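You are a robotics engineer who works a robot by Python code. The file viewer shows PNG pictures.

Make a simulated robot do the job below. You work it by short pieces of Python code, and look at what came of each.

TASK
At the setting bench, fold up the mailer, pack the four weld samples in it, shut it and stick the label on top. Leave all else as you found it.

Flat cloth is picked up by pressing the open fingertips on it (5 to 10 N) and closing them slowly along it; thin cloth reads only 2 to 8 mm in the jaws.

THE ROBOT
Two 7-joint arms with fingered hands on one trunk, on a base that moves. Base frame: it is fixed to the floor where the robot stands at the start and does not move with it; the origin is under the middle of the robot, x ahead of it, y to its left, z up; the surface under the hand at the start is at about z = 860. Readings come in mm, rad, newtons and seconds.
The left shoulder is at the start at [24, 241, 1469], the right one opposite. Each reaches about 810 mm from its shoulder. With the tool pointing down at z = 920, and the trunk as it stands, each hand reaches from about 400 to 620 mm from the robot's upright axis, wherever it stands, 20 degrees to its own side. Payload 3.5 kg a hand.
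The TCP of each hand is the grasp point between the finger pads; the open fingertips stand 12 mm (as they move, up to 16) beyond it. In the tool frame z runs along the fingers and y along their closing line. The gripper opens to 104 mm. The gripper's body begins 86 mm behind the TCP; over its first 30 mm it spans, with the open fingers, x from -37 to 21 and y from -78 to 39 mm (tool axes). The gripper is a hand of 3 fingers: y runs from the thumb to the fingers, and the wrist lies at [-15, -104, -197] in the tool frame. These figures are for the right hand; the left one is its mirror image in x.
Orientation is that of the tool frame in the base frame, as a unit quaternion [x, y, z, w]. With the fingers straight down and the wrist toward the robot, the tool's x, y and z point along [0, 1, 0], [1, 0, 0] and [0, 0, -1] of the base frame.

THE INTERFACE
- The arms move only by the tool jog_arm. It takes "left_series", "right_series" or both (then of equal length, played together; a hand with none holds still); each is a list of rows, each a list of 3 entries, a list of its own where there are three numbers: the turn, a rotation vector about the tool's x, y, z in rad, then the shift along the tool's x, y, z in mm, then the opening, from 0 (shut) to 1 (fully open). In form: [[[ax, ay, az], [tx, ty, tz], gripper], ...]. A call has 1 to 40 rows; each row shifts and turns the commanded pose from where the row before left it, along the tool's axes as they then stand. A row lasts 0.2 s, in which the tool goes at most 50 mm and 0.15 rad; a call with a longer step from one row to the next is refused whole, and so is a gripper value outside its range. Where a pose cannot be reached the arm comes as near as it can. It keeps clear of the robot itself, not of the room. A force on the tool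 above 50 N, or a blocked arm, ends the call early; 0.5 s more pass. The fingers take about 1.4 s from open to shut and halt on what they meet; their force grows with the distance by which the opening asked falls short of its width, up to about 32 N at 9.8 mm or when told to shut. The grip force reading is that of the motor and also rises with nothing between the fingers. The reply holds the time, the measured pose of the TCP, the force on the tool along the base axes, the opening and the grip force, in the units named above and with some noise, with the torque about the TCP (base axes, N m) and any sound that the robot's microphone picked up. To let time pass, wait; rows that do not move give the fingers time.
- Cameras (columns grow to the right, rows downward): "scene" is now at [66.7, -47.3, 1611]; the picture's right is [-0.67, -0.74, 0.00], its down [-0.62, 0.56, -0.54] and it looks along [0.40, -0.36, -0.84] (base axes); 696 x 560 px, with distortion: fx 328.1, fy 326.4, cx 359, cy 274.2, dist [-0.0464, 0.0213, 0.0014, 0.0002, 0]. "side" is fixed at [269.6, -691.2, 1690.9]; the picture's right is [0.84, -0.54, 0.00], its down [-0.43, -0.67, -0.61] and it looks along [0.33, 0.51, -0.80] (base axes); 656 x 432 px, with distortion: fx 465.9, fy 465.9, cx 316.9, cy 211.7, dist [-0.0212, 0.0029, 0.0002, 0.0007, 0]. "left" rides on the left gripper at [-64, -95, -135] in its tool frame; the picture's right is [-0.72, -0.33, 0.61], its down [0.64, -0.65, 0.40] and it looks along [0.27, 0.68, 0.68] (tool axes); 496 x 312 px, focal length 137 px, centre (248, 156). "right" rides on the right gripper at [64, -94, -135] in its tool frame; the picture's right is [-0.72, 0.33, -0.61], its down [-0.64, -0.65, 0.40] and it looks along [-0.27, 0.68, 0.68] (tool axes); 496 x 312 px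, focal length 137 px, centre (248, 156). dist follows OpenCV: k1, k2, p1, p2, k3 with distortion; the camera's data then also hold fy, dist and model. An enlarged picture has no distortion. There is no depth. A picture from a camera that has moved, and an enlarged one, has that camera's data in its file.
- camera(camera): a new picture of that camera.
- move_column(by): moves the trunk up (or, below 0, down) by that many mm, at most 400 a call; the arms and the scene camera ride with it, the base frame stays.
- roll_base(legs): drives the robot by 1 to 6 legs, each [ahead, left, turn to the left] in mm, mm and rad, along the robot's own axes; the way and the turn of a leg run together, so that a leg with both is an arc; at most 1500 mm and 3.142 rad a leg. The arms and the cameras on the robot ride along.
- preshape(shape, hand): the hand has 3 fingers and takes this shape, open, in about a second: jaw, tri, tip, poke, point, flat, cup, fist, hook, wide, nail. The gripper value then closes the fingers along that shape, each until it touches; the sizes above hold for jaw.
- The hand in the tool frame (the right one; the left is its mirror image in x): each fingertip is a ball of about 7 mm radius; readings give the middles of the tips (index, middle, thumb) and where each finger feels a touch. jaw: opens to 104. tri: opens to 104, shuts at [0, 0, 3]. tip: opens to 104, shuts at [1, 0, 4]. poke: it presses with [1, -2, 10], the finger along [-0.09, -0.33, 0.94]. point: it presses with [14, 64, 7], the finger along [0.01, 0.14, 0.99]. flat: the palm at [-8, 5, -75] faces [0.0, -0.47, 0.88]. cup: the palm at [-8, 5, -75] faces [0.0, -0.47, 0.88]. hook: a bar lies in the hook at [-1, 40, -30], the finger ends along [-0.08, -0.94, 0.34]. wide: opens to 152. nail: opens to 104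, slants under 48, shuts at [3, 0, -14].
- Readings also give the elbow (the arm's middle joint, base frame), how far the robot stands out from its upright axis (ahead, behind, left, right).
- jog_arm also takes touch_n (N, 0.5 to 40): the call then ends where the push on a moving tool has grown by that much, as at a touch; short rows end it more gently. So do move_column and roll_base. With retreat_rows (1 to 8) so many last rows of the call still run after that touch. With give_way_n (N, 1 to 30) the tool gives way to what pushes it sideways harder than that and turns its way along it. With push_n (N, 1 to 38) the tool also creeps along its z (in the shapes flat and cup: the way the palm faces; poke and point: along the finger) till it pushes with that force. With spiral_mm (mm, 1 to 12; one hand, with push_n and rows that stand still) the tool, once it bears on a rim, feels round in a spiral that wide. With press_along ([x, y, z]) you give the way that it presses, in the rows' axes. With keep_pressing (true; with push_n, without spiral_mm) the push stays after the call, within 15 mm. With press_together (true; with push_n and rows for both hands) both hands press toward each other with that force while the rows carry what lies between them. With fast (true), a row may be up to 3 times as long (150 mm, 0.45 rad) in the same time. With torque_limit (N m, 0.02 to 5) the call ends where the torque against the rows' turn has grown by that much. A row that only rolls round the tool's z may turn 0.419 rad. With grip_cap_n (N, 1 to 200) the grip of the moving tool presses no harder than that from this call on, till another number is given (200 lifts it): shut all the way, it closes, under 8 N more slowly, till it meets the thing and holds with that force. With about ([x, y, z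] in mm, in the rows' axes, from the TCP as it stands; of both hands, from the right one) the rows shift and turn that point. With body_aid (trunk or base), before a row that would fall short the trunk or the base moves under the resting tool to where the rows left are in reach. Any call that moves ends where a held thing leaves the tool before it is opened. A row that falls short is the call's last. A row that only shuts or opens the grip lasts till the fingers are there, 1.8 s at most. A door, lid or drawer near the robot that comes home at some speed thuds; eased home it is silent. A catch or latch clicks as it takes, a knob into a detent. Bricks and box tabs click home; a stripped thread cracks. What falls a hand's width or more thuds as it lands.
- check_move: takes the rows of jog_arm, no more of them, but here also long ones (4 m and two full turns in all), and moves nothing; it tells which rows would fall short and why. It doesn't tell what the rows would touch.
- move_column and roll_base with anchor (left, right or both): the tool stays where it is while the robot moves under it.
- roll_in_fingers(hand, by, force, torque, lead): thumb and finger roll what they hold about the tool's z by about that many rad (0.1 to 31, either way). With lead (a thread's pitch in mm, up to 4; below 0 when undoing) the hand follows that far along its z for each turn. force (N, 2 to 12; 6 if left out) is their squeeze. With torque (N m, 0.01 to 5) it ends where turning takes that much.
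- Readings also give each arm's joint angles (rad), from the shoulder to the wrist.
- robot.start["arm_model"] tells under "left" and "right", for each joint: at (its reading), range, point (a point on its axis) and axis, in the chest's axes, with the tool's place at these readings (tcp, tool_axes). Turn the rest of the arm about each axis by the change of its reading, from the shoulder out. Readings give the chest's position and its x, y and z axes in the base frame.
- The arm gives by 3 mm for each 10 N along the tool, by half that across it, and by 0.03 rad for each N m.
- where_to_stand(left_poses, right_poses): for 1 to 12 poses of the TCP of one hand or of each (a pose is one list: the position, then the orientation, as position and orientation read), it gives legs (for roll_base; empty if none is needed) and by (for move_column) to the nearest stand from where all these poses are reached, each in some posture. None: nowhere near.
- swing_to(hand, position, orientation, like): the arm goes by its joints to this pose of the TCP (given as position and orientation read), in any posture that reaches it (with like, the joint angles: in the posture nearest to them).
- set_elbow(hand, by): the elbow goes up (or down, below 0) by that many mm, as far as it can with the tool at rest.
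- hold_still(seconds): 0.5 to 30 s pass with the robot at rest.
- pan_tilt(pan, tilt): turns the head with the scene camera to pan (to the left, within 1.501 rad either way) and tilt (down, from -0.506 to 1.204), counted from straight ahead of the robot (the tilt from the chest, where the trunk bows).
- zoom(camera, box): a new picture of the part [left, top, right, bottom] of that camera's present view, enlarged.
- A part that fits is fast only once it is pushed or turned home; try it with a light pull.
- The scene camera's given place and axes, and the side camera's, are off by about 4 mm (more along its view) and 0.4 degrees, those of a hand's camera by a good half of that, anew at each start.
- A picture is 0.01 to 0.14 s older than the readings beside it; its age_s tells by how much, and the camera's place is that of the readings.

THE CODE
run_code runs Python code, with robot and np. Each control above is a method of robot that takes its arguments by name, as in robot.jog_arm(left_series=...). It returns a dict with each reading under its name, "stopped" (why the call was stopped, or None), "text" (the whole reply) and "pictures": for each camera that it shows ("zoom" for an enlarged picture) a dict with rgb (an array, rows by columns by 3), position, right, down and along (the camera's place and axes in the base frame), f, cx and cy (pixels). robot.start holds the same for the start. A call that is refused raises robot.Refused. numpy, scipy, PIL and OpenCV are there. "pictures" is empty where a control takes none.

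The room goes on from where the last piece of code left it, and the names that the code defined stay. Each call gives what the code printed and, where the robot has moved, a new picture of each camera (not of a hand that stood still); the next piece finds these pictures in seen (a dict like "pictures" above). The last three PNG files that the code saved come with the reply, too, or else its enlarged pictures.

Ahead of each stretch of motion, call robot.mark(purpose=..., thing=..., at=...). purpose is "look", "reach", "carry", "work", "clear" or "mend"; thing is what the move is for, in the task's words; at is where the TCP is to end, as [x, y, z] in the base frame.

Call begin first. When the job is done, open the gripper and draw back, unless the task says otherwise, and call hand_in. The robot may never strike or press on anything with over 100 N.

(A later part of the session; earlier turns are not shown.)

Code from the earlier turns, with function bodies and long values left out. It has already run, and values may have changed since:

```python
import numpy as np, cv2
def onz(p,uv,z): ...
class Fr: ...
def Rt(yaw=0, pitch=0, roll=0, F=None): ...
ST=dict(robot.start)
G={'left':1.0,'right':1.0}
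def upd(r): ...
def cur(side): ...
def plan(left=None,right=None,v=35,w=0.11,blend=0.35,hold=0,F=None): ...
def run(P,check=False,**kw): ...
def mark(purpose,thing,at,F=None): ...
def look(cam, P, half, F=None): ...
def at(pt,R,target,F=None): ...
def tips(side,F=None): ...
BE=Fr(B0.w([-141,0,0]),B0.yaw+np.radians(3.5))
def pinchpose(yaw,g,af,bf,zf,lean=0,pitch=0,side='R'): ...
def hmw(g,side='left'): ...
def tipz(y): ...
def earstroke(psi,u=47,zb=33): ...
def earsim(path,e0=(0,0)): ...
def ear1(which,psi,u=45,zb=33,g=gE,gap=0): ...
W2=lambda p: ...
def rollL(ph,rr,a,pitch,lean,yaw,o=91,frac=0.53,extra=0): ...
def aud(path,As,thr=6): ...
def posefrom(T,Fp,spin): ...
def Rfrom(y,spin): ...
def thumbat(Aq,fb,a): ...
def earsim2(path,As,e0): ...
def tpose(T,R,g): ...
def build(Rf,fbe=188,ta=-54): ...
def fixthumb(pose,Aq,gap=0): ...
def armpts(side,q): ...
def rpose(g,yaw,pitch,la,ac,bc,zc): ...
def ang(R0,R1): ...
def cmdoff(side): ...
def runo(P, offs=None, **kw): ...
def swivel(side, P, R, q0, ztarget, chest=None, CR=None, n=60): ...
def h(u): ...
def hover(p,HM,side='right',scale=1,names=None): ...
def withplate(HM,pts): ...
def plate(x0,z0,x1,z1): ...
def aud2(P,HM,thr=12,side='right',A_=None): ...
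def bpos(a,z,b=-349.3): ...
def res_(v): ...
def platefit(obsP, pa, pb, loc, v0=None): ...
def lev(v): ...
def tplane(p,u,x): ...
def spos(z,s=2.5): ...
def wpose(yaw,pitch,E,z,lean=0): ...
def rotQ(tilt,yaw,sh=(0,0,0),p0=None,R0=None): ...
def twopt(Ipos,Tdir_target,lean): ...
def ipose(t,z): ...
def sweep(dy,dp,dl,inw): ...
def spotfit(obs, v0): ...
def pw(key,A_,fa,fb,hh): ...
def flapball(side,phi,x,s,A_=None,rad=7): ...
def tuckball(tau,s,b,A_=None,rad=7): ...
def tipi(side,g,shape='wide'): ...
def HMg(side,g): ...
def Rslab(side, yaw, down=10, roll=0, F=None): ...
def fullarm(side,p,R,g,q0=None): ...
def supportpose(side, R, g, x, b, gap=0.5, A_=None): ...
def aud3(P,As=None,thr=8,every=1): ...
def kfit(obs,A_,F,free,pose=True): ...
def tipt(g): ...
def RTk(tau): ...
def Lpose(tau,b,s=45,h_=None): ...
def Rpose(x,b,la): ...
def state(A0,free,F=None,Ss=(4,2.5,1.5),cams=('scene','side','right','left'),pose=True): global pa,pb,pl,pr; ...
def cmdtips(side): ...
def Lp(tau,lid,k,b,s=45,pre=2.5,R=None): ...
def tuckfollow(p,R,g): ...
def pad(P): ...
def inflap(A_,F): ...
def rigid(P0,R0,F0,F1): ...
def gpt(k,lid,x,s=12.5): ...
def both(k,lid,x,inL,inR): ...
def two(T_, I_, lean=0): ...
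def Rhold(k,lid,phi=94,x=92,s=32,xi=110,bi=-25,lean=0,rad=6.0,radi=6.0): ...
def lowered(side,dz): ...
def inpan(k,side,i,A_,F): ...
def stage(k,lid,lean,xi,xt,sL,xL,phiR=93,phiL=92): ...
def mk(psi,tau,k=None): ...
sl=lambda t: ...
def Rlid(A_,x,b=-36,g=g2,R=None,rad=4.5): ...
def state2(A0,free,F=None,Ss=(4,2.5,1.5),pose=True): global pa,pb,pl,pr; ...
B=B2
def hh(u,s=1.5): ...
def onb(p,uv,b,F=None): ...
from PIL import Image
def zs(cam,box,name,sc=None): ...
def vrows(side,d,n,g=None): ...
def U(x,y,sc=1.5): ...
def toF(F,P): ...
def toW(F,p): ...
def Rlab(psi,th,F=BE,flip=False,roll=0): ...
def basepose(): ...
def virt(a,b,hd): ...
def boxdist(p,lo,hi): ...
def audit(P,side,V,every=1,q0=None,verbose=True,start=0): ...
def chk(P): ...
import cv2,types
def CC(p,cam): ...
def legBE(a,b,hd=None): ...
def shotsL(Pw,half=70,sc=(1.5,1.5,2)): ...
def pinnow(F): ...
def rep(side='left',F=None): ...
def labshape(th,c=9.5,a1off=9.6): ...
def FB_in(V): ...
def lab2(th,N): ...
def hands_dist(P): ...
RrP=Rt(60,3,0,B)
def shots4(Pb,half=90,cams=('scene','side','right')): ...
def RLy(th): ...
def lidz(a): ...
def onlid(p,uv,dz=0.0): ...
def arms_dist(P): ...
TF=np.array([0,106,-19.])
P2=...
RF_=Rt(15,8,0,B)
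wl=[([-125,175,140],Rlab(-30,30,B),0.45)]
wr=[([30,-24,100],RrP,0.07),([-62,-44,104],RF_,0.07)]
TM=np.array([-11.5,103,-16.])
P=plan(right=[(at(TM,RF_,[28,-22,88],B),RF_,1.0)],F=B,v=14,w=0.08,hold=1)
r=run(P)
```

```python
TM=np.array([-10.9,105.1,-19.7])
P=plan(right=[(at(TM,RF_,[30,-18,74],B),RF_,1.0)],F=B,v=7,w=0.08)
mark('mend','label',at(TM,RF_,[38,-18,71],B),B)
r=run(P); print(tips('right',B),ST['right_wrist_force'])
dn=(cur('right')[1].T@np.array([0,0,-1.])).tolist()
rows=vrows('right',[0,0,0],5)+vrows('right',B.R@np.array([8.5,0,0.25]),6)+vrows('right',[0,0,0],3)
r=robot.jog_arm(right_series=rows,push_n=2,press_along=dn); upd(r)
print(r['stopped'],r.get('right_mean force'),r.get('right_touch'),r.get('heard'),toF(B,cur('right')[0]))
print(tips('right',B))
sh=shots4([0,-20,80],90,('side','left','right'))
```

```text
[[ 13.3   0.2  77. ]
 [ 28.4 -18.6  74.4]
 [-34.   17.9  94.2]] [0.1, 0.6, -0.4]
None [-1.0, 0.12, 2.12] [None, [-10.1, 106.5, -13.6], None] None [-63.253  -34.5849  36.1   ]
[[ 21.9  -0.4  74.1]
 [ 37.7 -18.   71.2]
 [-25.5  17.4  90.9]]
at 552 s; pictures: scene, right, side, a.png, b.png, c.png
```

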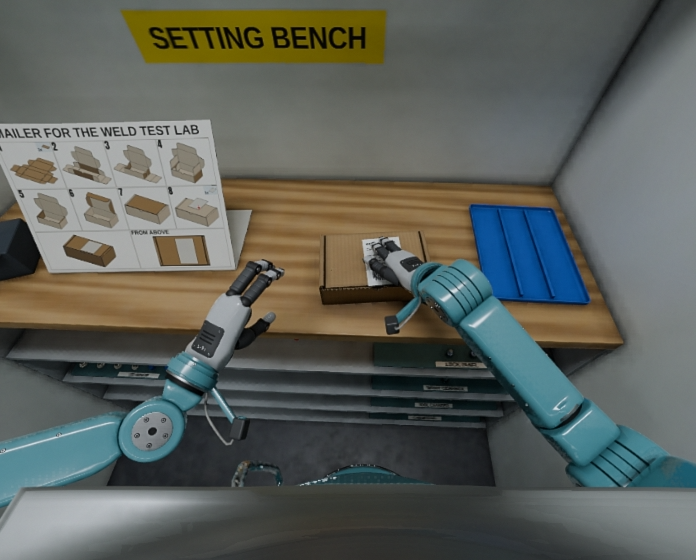

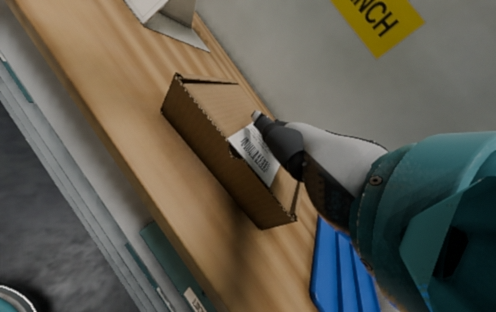

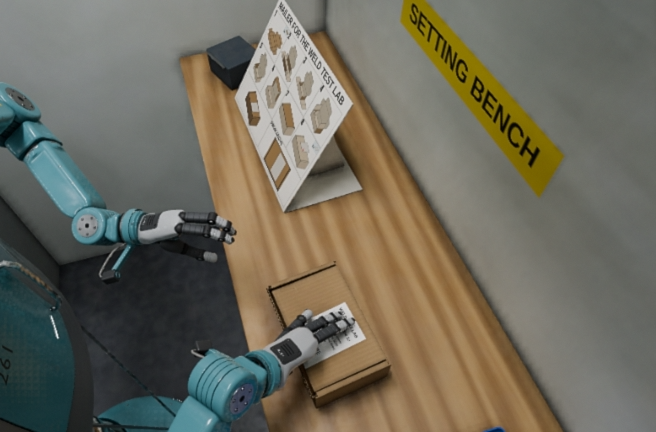

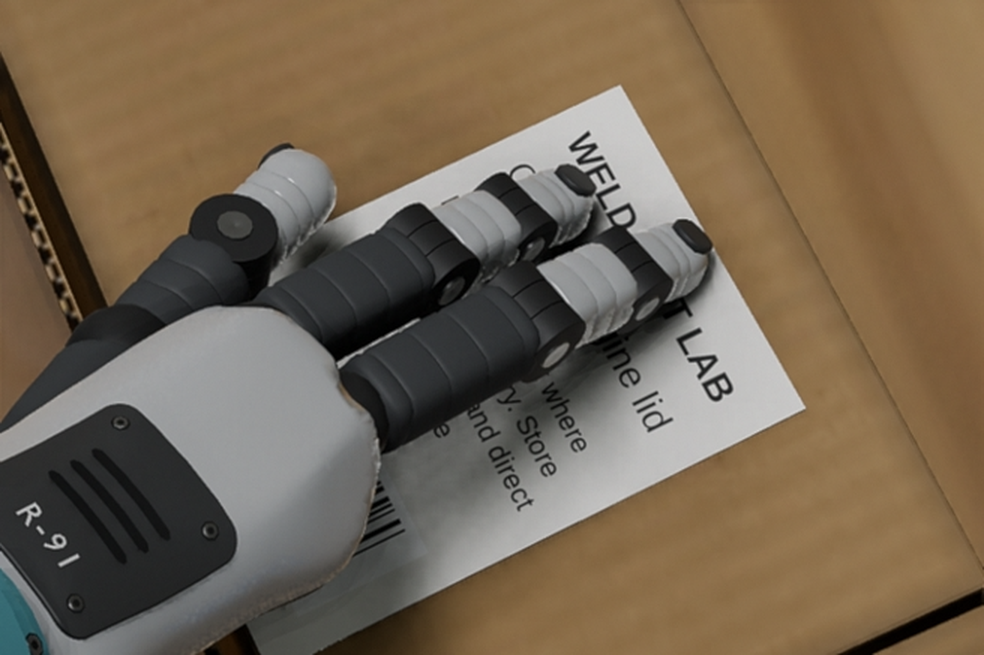

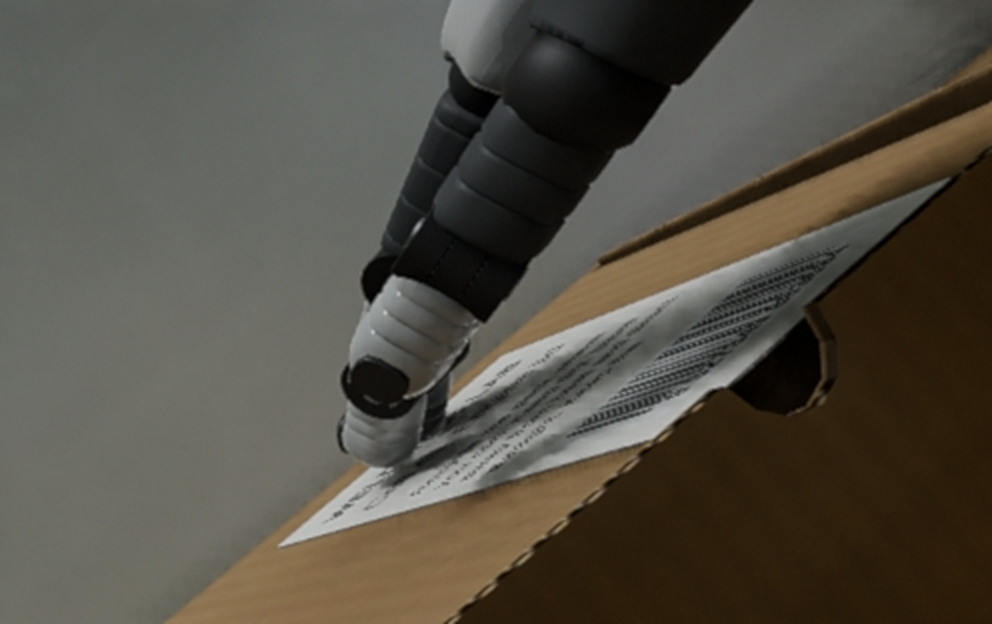

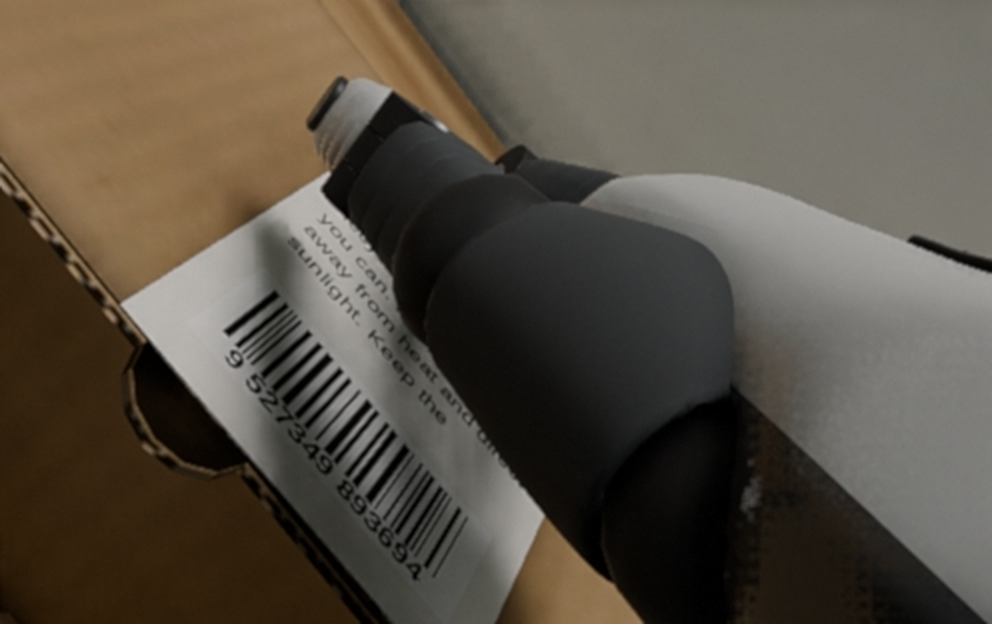

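```python
mark('work','label',toF(B,cur('right')[0]),B)
dn=(cur('right')[1].T@np.array([0,0,-1.])).tolist()
r=robot.jog_arm(right_series=vrows('right',[0,0,0],8),push_n=8,press_along=dn); upd(r)
print(r['stopped'],r.get('right_mean force'),r.get('right_touch'),r.get('heard'),r['right_fingertips'])
print(tips('right',B))
sh=shots4([0,-20,80],90,('side','left','right'))
```

```text
None [-1.43, -0.13, 5.62] [None, [-11.4, 106.2, -15.0], None] None [[10.7, 96.2, -25.7], [-11.1, 107.9, -19.3], [40.4, 57.6, -46.7]]
[[ 22.9   0.3  74.7]
 [ 40.7 -17.5  70.4]
 [-25.   18.2  88.7]]
at 554 s; pictures: scene, right, side, a.png, b.png, c.png
```

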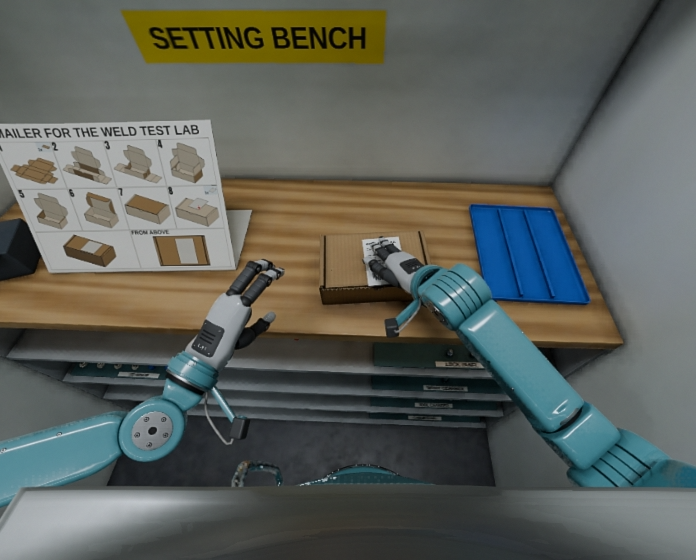

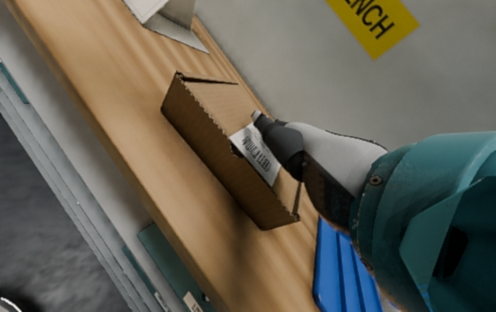

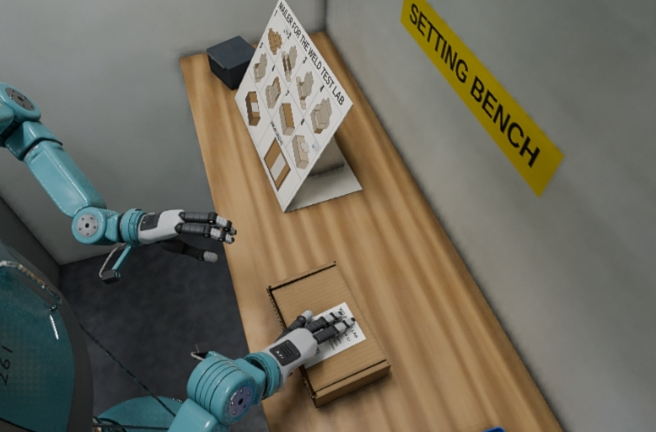

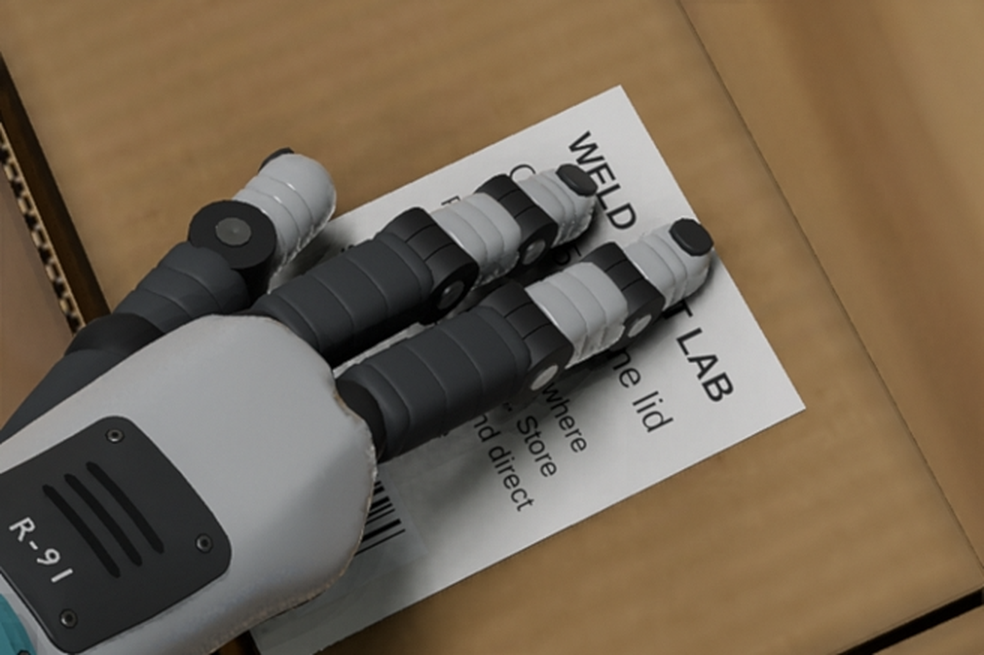

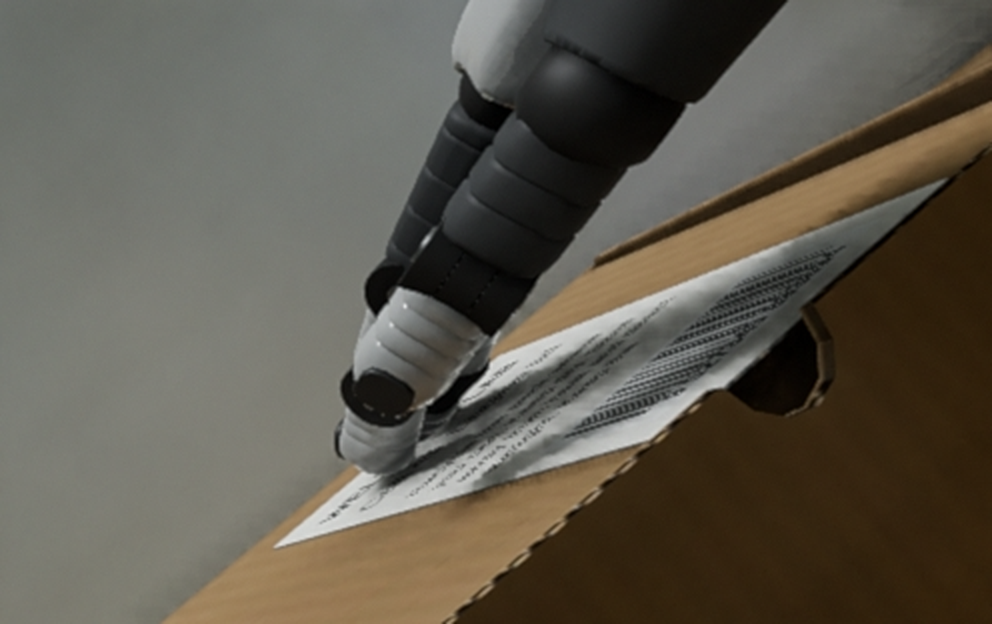

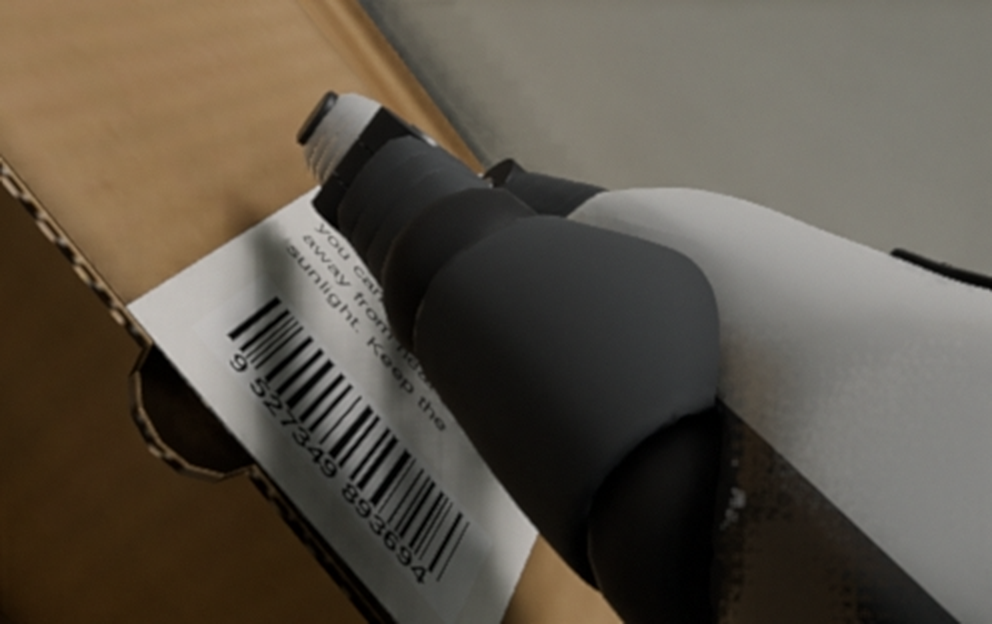

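```python
Rc=cur('right')[1]
def dab(a,b,n=8,rowsn=10):
    """lift, step to (a,b) and press; rows relative to the commanded pose"""
    off=np.array(cmdoff('right')); p,R=cur('right')[:2]
    pc=p+off
    tip_c=toF(B,pc+RF_@TM)
    hz=lidz(a)+8.0
    pts=[np.array([tip_c[0],tip_c[1],lidz(tip_c[0])+9]),np.array([tip_c[0]*0.7+a*0.3,tip_c[1]*0.7+b*0.3,hz+7]),np.array([tip_c[0]*0.25+a*0.75,tip_c[1]*0.25+b*0.75,hz+7]),np.array([a,b,hz+2]),np.array([a,b,hz-0.5])]
    rows=[]; prev=tip_c
    for i,q in enumerate(pts):
        k=2 if i==0 else 1
        t=RF_.T@(B.R@(q-prev))/k; rows+= [[[0,0,0],[float(x) for x in t],1.0]]*k; prev=q
    mark('work','label',at(TM,RF_,[a,b,hz-1],B),B)
    r=robot.jog_arm(right_series=rows); upd(r)
    t0=tips('right',B)[1]; f0=r['right_wrist_force']
    dn=(RF_.T@np.array([0,0,-1.])).tolist()
    r=robot.jog_arm(right_series=[[[0,0,0],[0,0,0],1.0]]*rowsn,push_n=n,press_along=dn); upd(r)
    print('tip_c',tip_c.round(1),'before',t0,f0,'| after',r['stopped'],r.get('right_mean force'),r['right_wrist_force'],r.get('right_touch'),r.get('heard'))
    print(tips('right',B))
print(cmdoff('right'))
dab(-8,-19,8,12)
sh=shots4([-10,-20,75],90,('side','left','right'))
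```

```text
[-1.0285 -0.9607 -8.913 ]
tip_c [ 38.2 -18.8  58. ] before [ -8.  -18.6  71.9] [-0.2, 0.2, -0.2] | after None [-0.77, -0.23, 5.28] [0.6, 0.2, 7.9] [[10.6, 95.1, -18.7], [-10.6, 106.7, -16.6], None] None
[[-24.    2.   68.9]
 [ -5.4 -17.6  67.7]
 [-71.   18.2  84. ]]
at 559 s; pictures: scene, right, side, a.png, b.png, c.png
```

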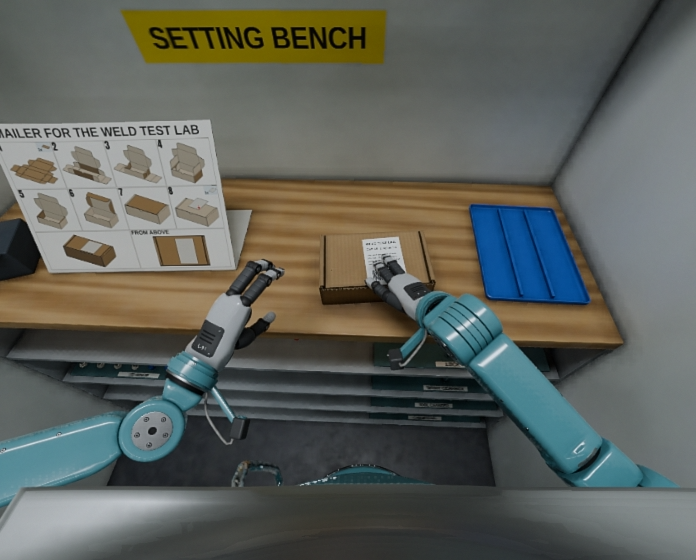

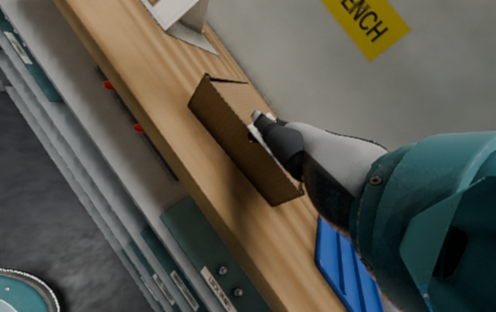

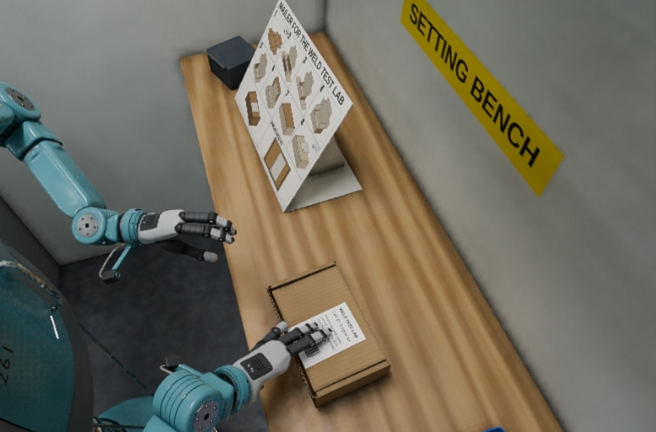

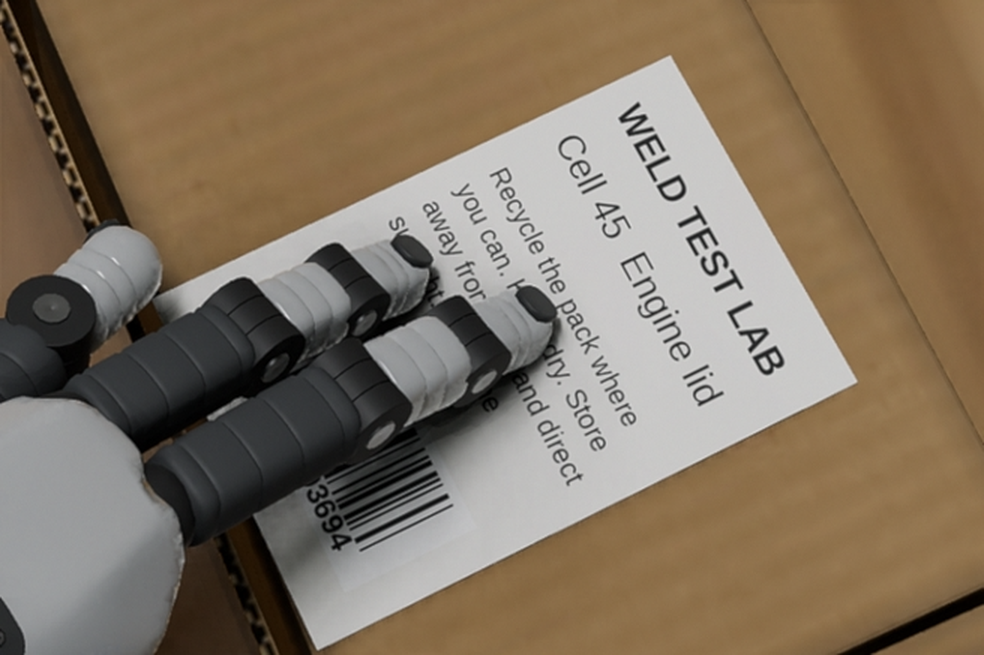

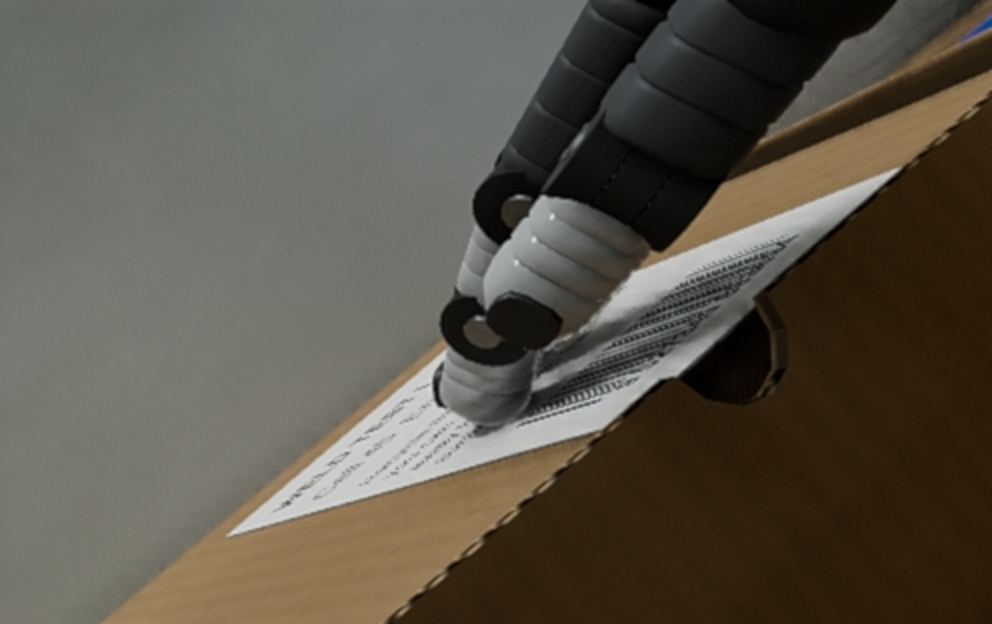

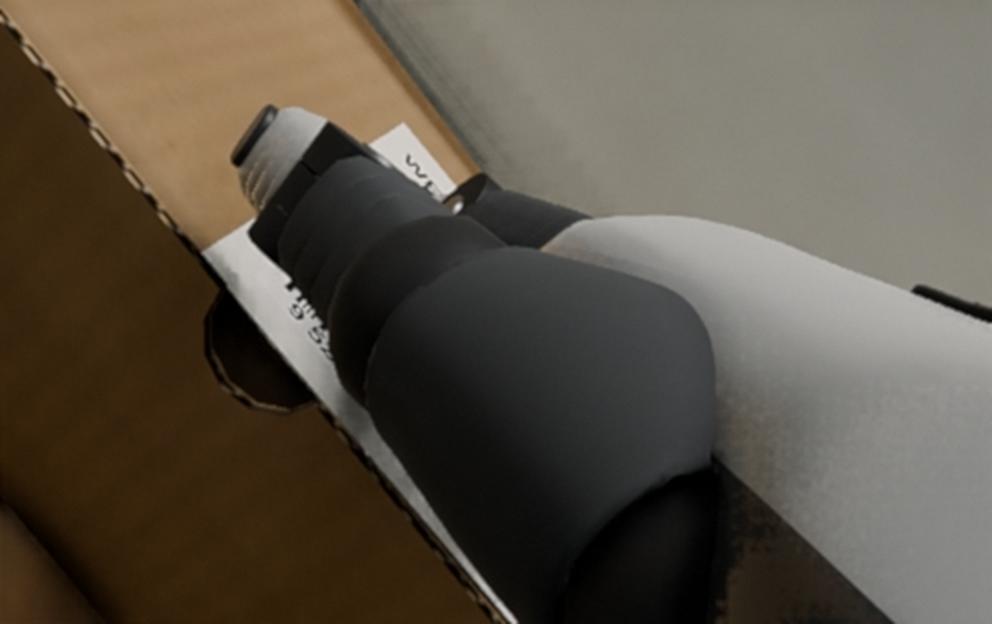

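```python
def lidedge():
    pA=look('scene',[-62,70,62],35,B); pB=look('side',[-62,70,62],35,B); return pA,pB
e0=lidedge()
dab(-41,-21,7,12)
e1=lidedge()
def two(p,q,name,s=1.0):
    a_=np.hstack([p['rgb'],q['rgb']]); im=Image.fromarray(a_); im.resize((int(im.width*s),int(im.height*s)),Image.LANCZOS).save(name)
two(e0[0],e1[0],'a.png'); two(e0[1],e1[1],'b.png')
p=look('left',[-10,-20,70],110,B); Image.fromarray(p['rgb']).resize((992,624),Image.LANCZOS).save('c.png')
```

```text
tip_c [ -7.6 -19.5  55.8] before [-43.5 -21.8  67.9] [-0.3, -0.5, 1.4] | after None [-0.05, 0.18, 4.24] [0.4, 0.2, 7.7] [None, [-10.1, 107.1, -17.4], None] None
[[ -56.3   -0.1   70.8]
 [ -39.8  -19.2   67.7]
 [-105.    16.    83.8]]
at 563 s; pictures: scene, right, side, a.png, b.png, c.png
```

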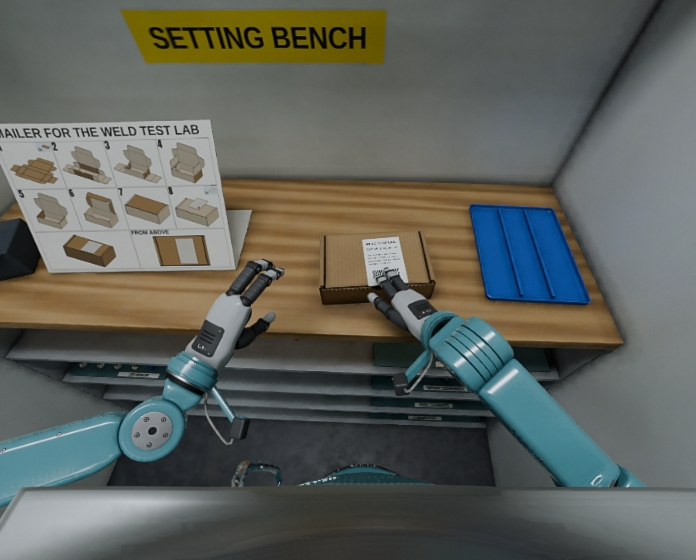

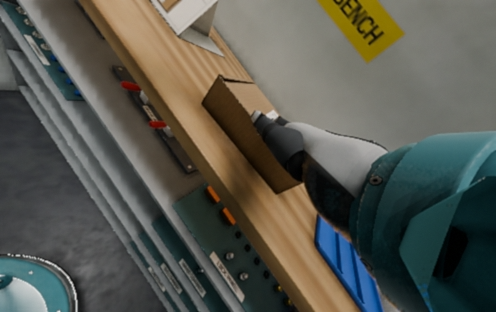

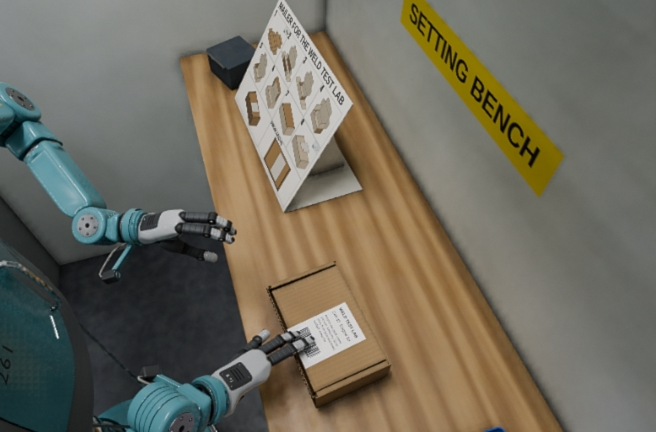

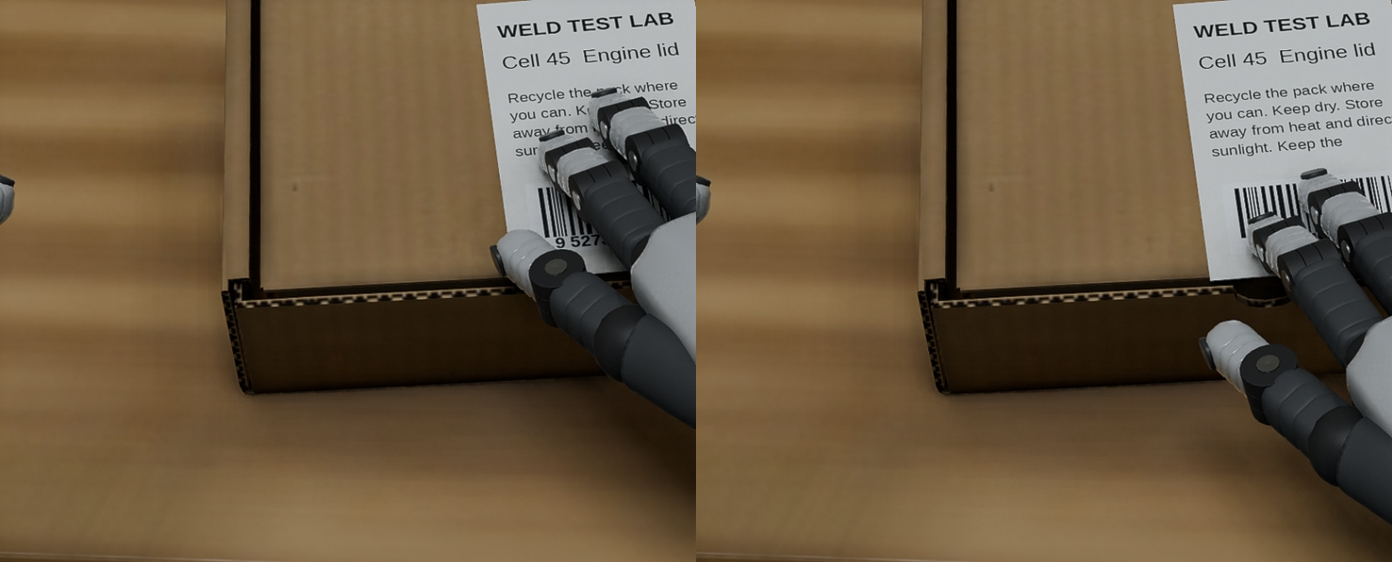

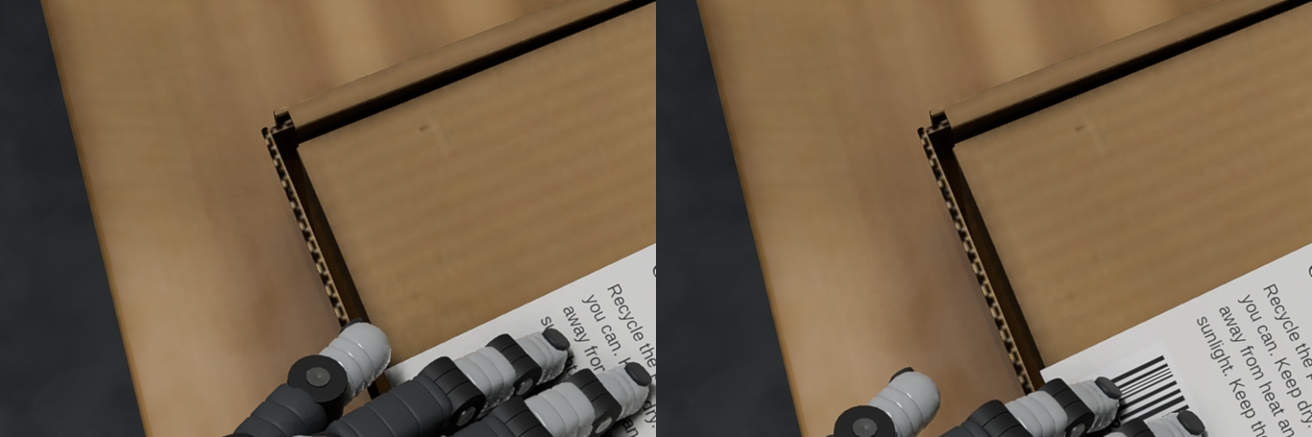

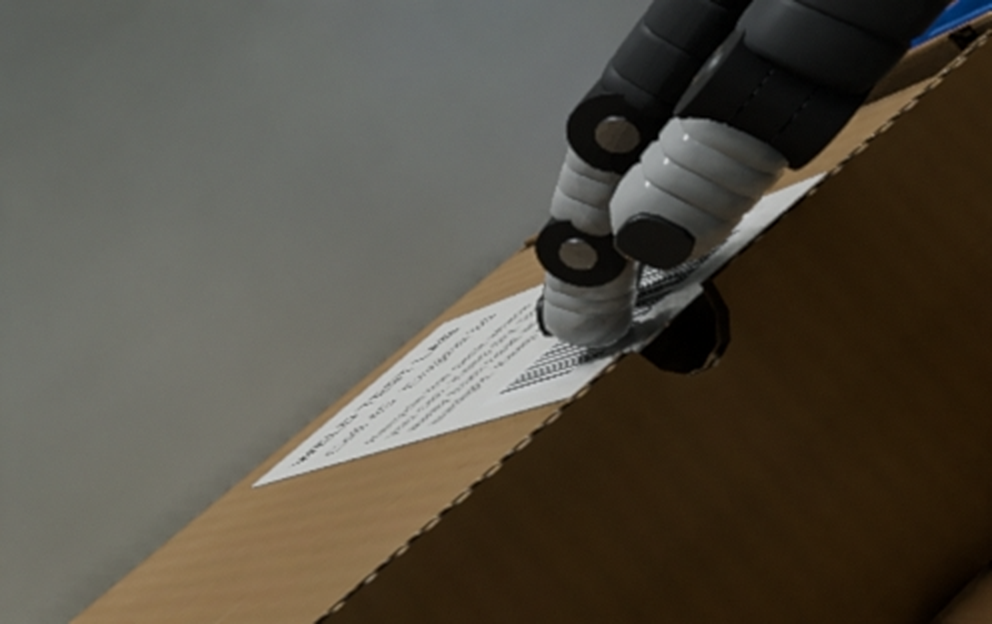

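```python
off=np.array(cmdoff('right')); pR=toF(B,cur('right')[0]); print(off,pR)
P=plan(right=[(pR+[0,0,22],RF_,1.0),(pR+[-5,0,70],RF_,1.0),(pR+[-35,-25,130],RF_,1.0)],left=[([-135,185,165],Rlab(-30,30,B),0.7)],F=B,v=18,w=0.08,hold=2)
print(len(P['left']),chk(P),arms_dist(P)); audit(P,'right',BE,100,q0=np.array(ST['right_joint angles'])); audit(P,'left',BE,100,q0=np.array(ST['left_joint angles']))
```

```text
[-0.214  -0.8648 -6.4134] [-141.7042  -35.8139   28.2   ]
12 12 rows; every row is in reach (167.8, 3, 'indextip', 'palm')
0 [  1. -94.  36.] q [ 0.09  0.3  -0.68  2.14 -0.08 -1.22  0.46] err 0.0 elbow [-305. -350.  136.] wrist [-118. -156.  214.]
11 [ -31. -122.  158.] q [ 0.23  0.28 -0.59  2.49  0.07 -1.75  0.4 ] err 14.4 elbow [-265. -344.  142.] wrist [-140. -181.  332.]
{'bench': (34.0, 'middletip', 0), 'box': (-1.0, 'middle', 0), 'disp': (774.0, 'indextip', 0), 'wallL': (982.0, 'cam', 2), 'wallR': (105.0, 'fore', 0), 'card': (336.0, 'indextip', 0)}
0 [ -5. 119. 141.] q [ 0.22  1.04 -1.16  2.19  1.62  0.82 -1.02] err 0.0 elbow [-327.  450.  257.] wrist [-203.  223.  150.]
11 [-15. 126. 165.] q [ 0.2   1.12 -1.14  2.29  1.66  0.84 -1.05] err 0.0 elbow [-331.  463.  276.] wrist [-213.  231.  173.]
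{'bench': (98.0, 'thumbtip', 0), 'box': (102.0, 'thumbtip', 0), 'disp': (485.0, 'fore', 0), 'wallL': (400.0, 'fore', 9), 'wallR': (617.0, 'indextip', 1), 'card': (232.0, 'thumbtip', 0)}
at 563 s; pictures: scene, side
```

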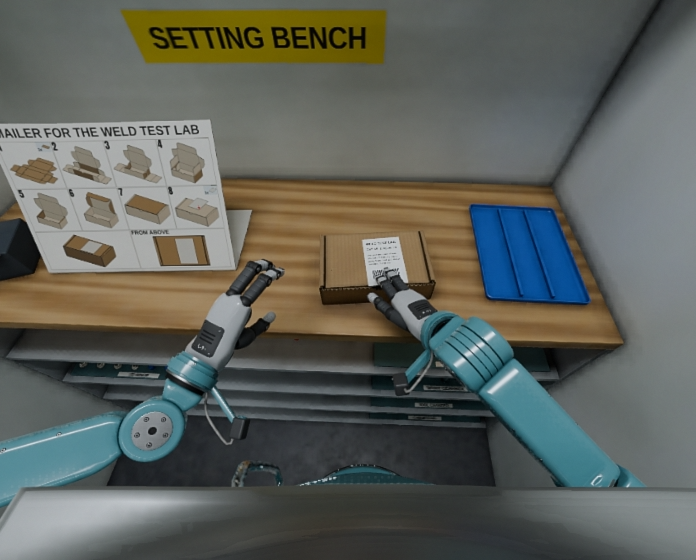

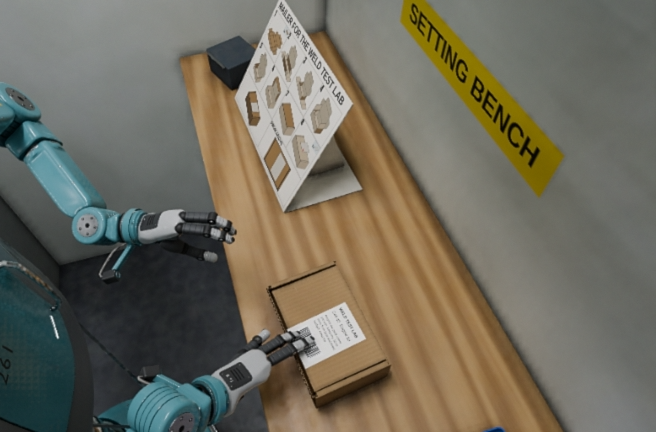

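```python
P=plan(right=[(pR+[0,0,22],RF_,1.0),(pR+[-3,-3,70],RF_,1.0),(pR+[-15,-20,120],RF_,1.0)],left=[([-135,185,160],Rlab(-30,30,B),0.7)],F=B,v=18,w=0.08,hold=2)
mark('clear','label',pR+[-15,-20,120],B)
r=run(P)
print(ST['stopped'],ST['right_wrist_force'],ST['left_wrist_force'],toF(BE,ST['right_elbow']),ST['left_gripper_width'])
print(tips('right',B),tips('left',B))
f1=look('side',[0,0,50],110,B); f2=look('scene',[0,0,50],110,B); f3=look('left',[-10,-10,50],130,B)
Image.fromarray(f1['rgb']).resize((1312,874),Image.LANCZOS).save('a.png')
Image.fromarray(f2['rgb']).resize((1044,843),Image.LANCZOS).save('b.png')
Image.fromarray(f3['rgb']).resize((992,624),Image.LANCZOS).save('c.png')
```

```text
None [0.1, -0.3, -0.6] [0.0, 0.4, 0.0] [-251.5721 -334.4391  143.6   ] 105.7
[[ -66.8  -20.3  179.2]
 [ -49.9  -39.5  175. ]
 [-112.9   -2.9  197. ]] [[-111.2  162.6  213.2]
 [-101.7  176.6  211.9]
 [-161.   198.8  107.9]]
at 566 s; pictures: scene, right, left, side, a.png, b.png, c.png
```

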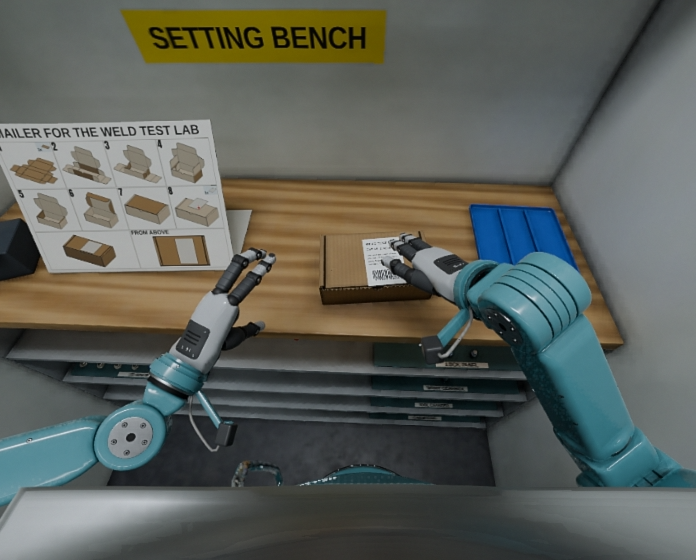

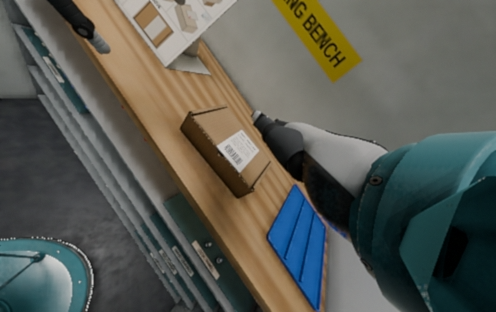

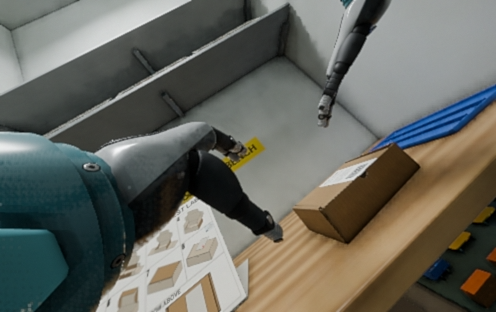

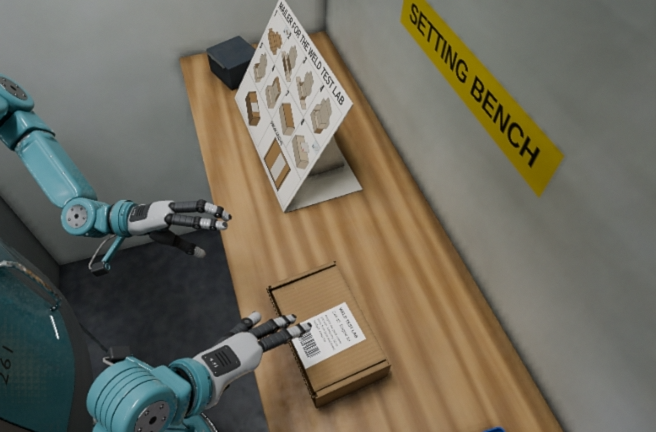

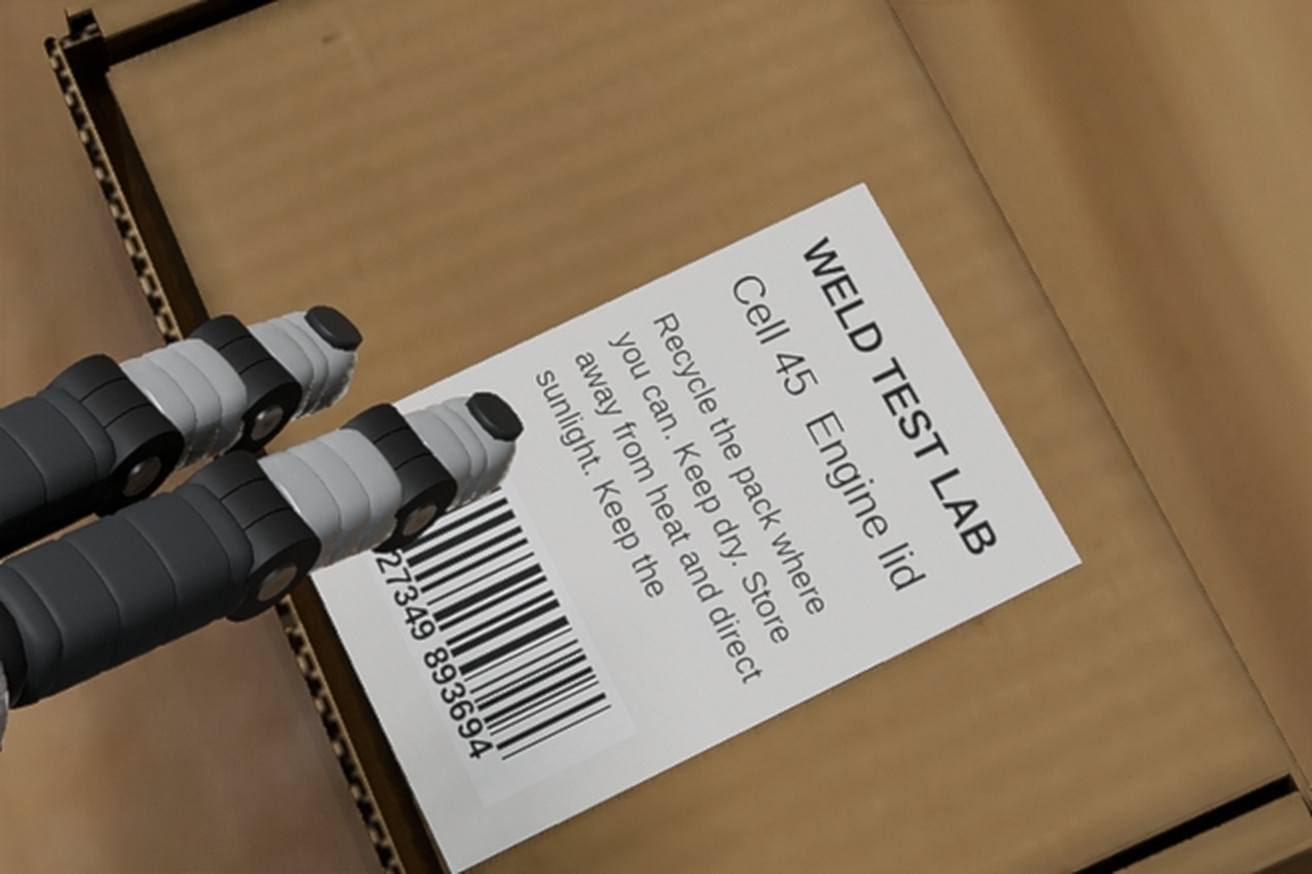

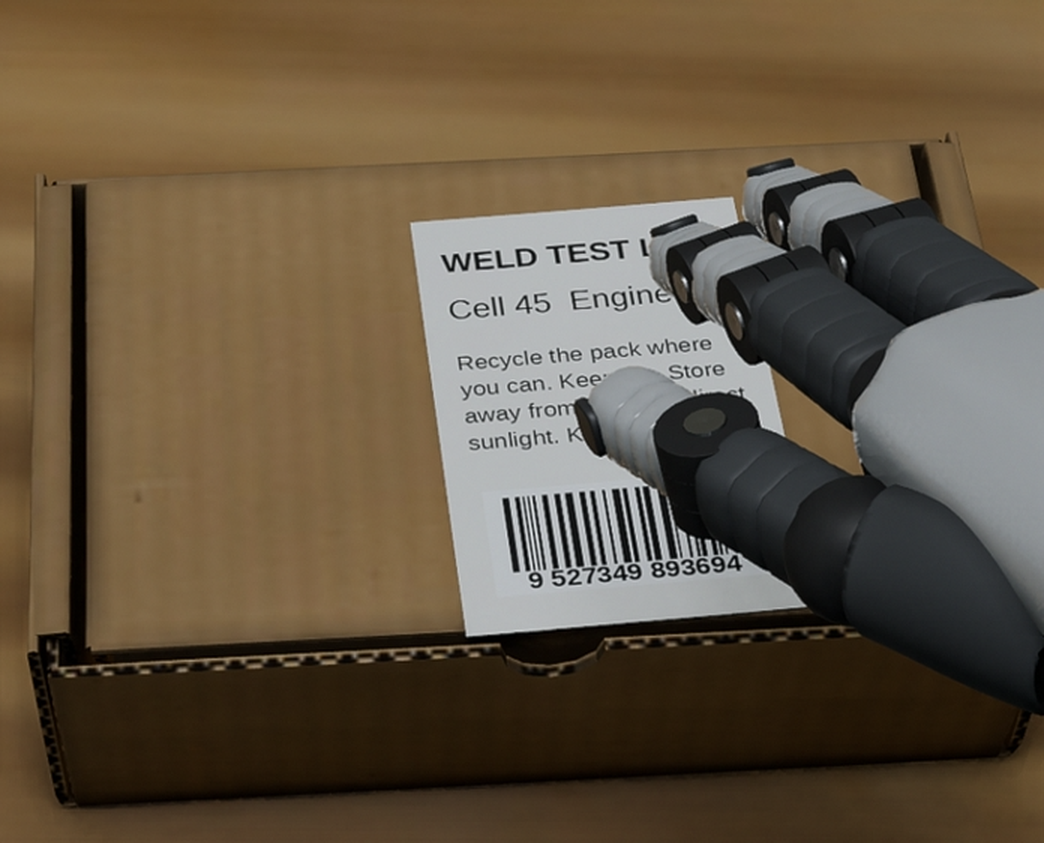

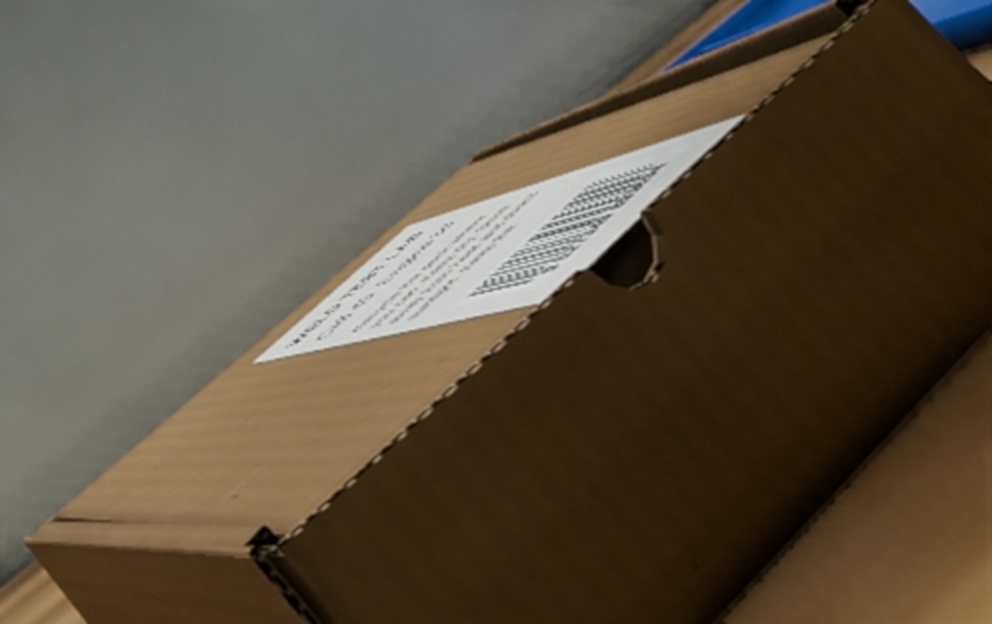

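```python
r=robot.hold_still(seconds=4); upd(r); print(r.get('heard'))
print('front wall top',toF(B,onz(f2,U(250,668),860+63)).round(1),'foot',toF(B,onz(f2,U(250,796),860)).round(1))
g2_=look('scene',[0,0,50],110,B)
print('change in box view',np.abs(cv2.GaussianBlur(g2_['rgb'].astype(float),(0,0),2)-cv2.GaussianBlur(f2['rgb'].astype(float),(0,0),2))[120:540,20:380].max())
print('label',[onlid(g2_,U(*q),0.5).round(1) for q in[(411,223),(733,197),(466,636)]],'lid front',onlid(g2_,U(455,631)).round(1),'hinge',onlid(g2_,U(450,166)).round(1))
s0=robot.start['pictures']['side']['rgb']; s1=robot.camera(camera='side')['pictures']['side']['rgb']
Image.fromarray(np.hstack([s0,s1])).save('a.png')
Image.fromarray(((s0[:240,160:400].astype(float)+s1[:240,160:400])/2).astype(np.uint8)).resize((960,960),Image.LANCZOS).save('b.png')
p=look('right',[0,-120,20],260,B); Image.fromarray(p['rgb']).resize((992,624),Image.LANCZOS).save('c.png')
```

```text
None
front wall top [-71.1  63.9  63. ] foot [-64.5  66.5   0. ]
change in box view 5.323071210350747
label [array([49.3, 21.5, 64.2]), array([ 51.8, -54.5,  64.3]), array([-64.8,  18. ,  60.7])] lid front [-63.1  20.2  60.3] hinge [66.6 10.9 64.3]
at 570 s; pictures: scene, side, a.png, b.png, c.png
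```

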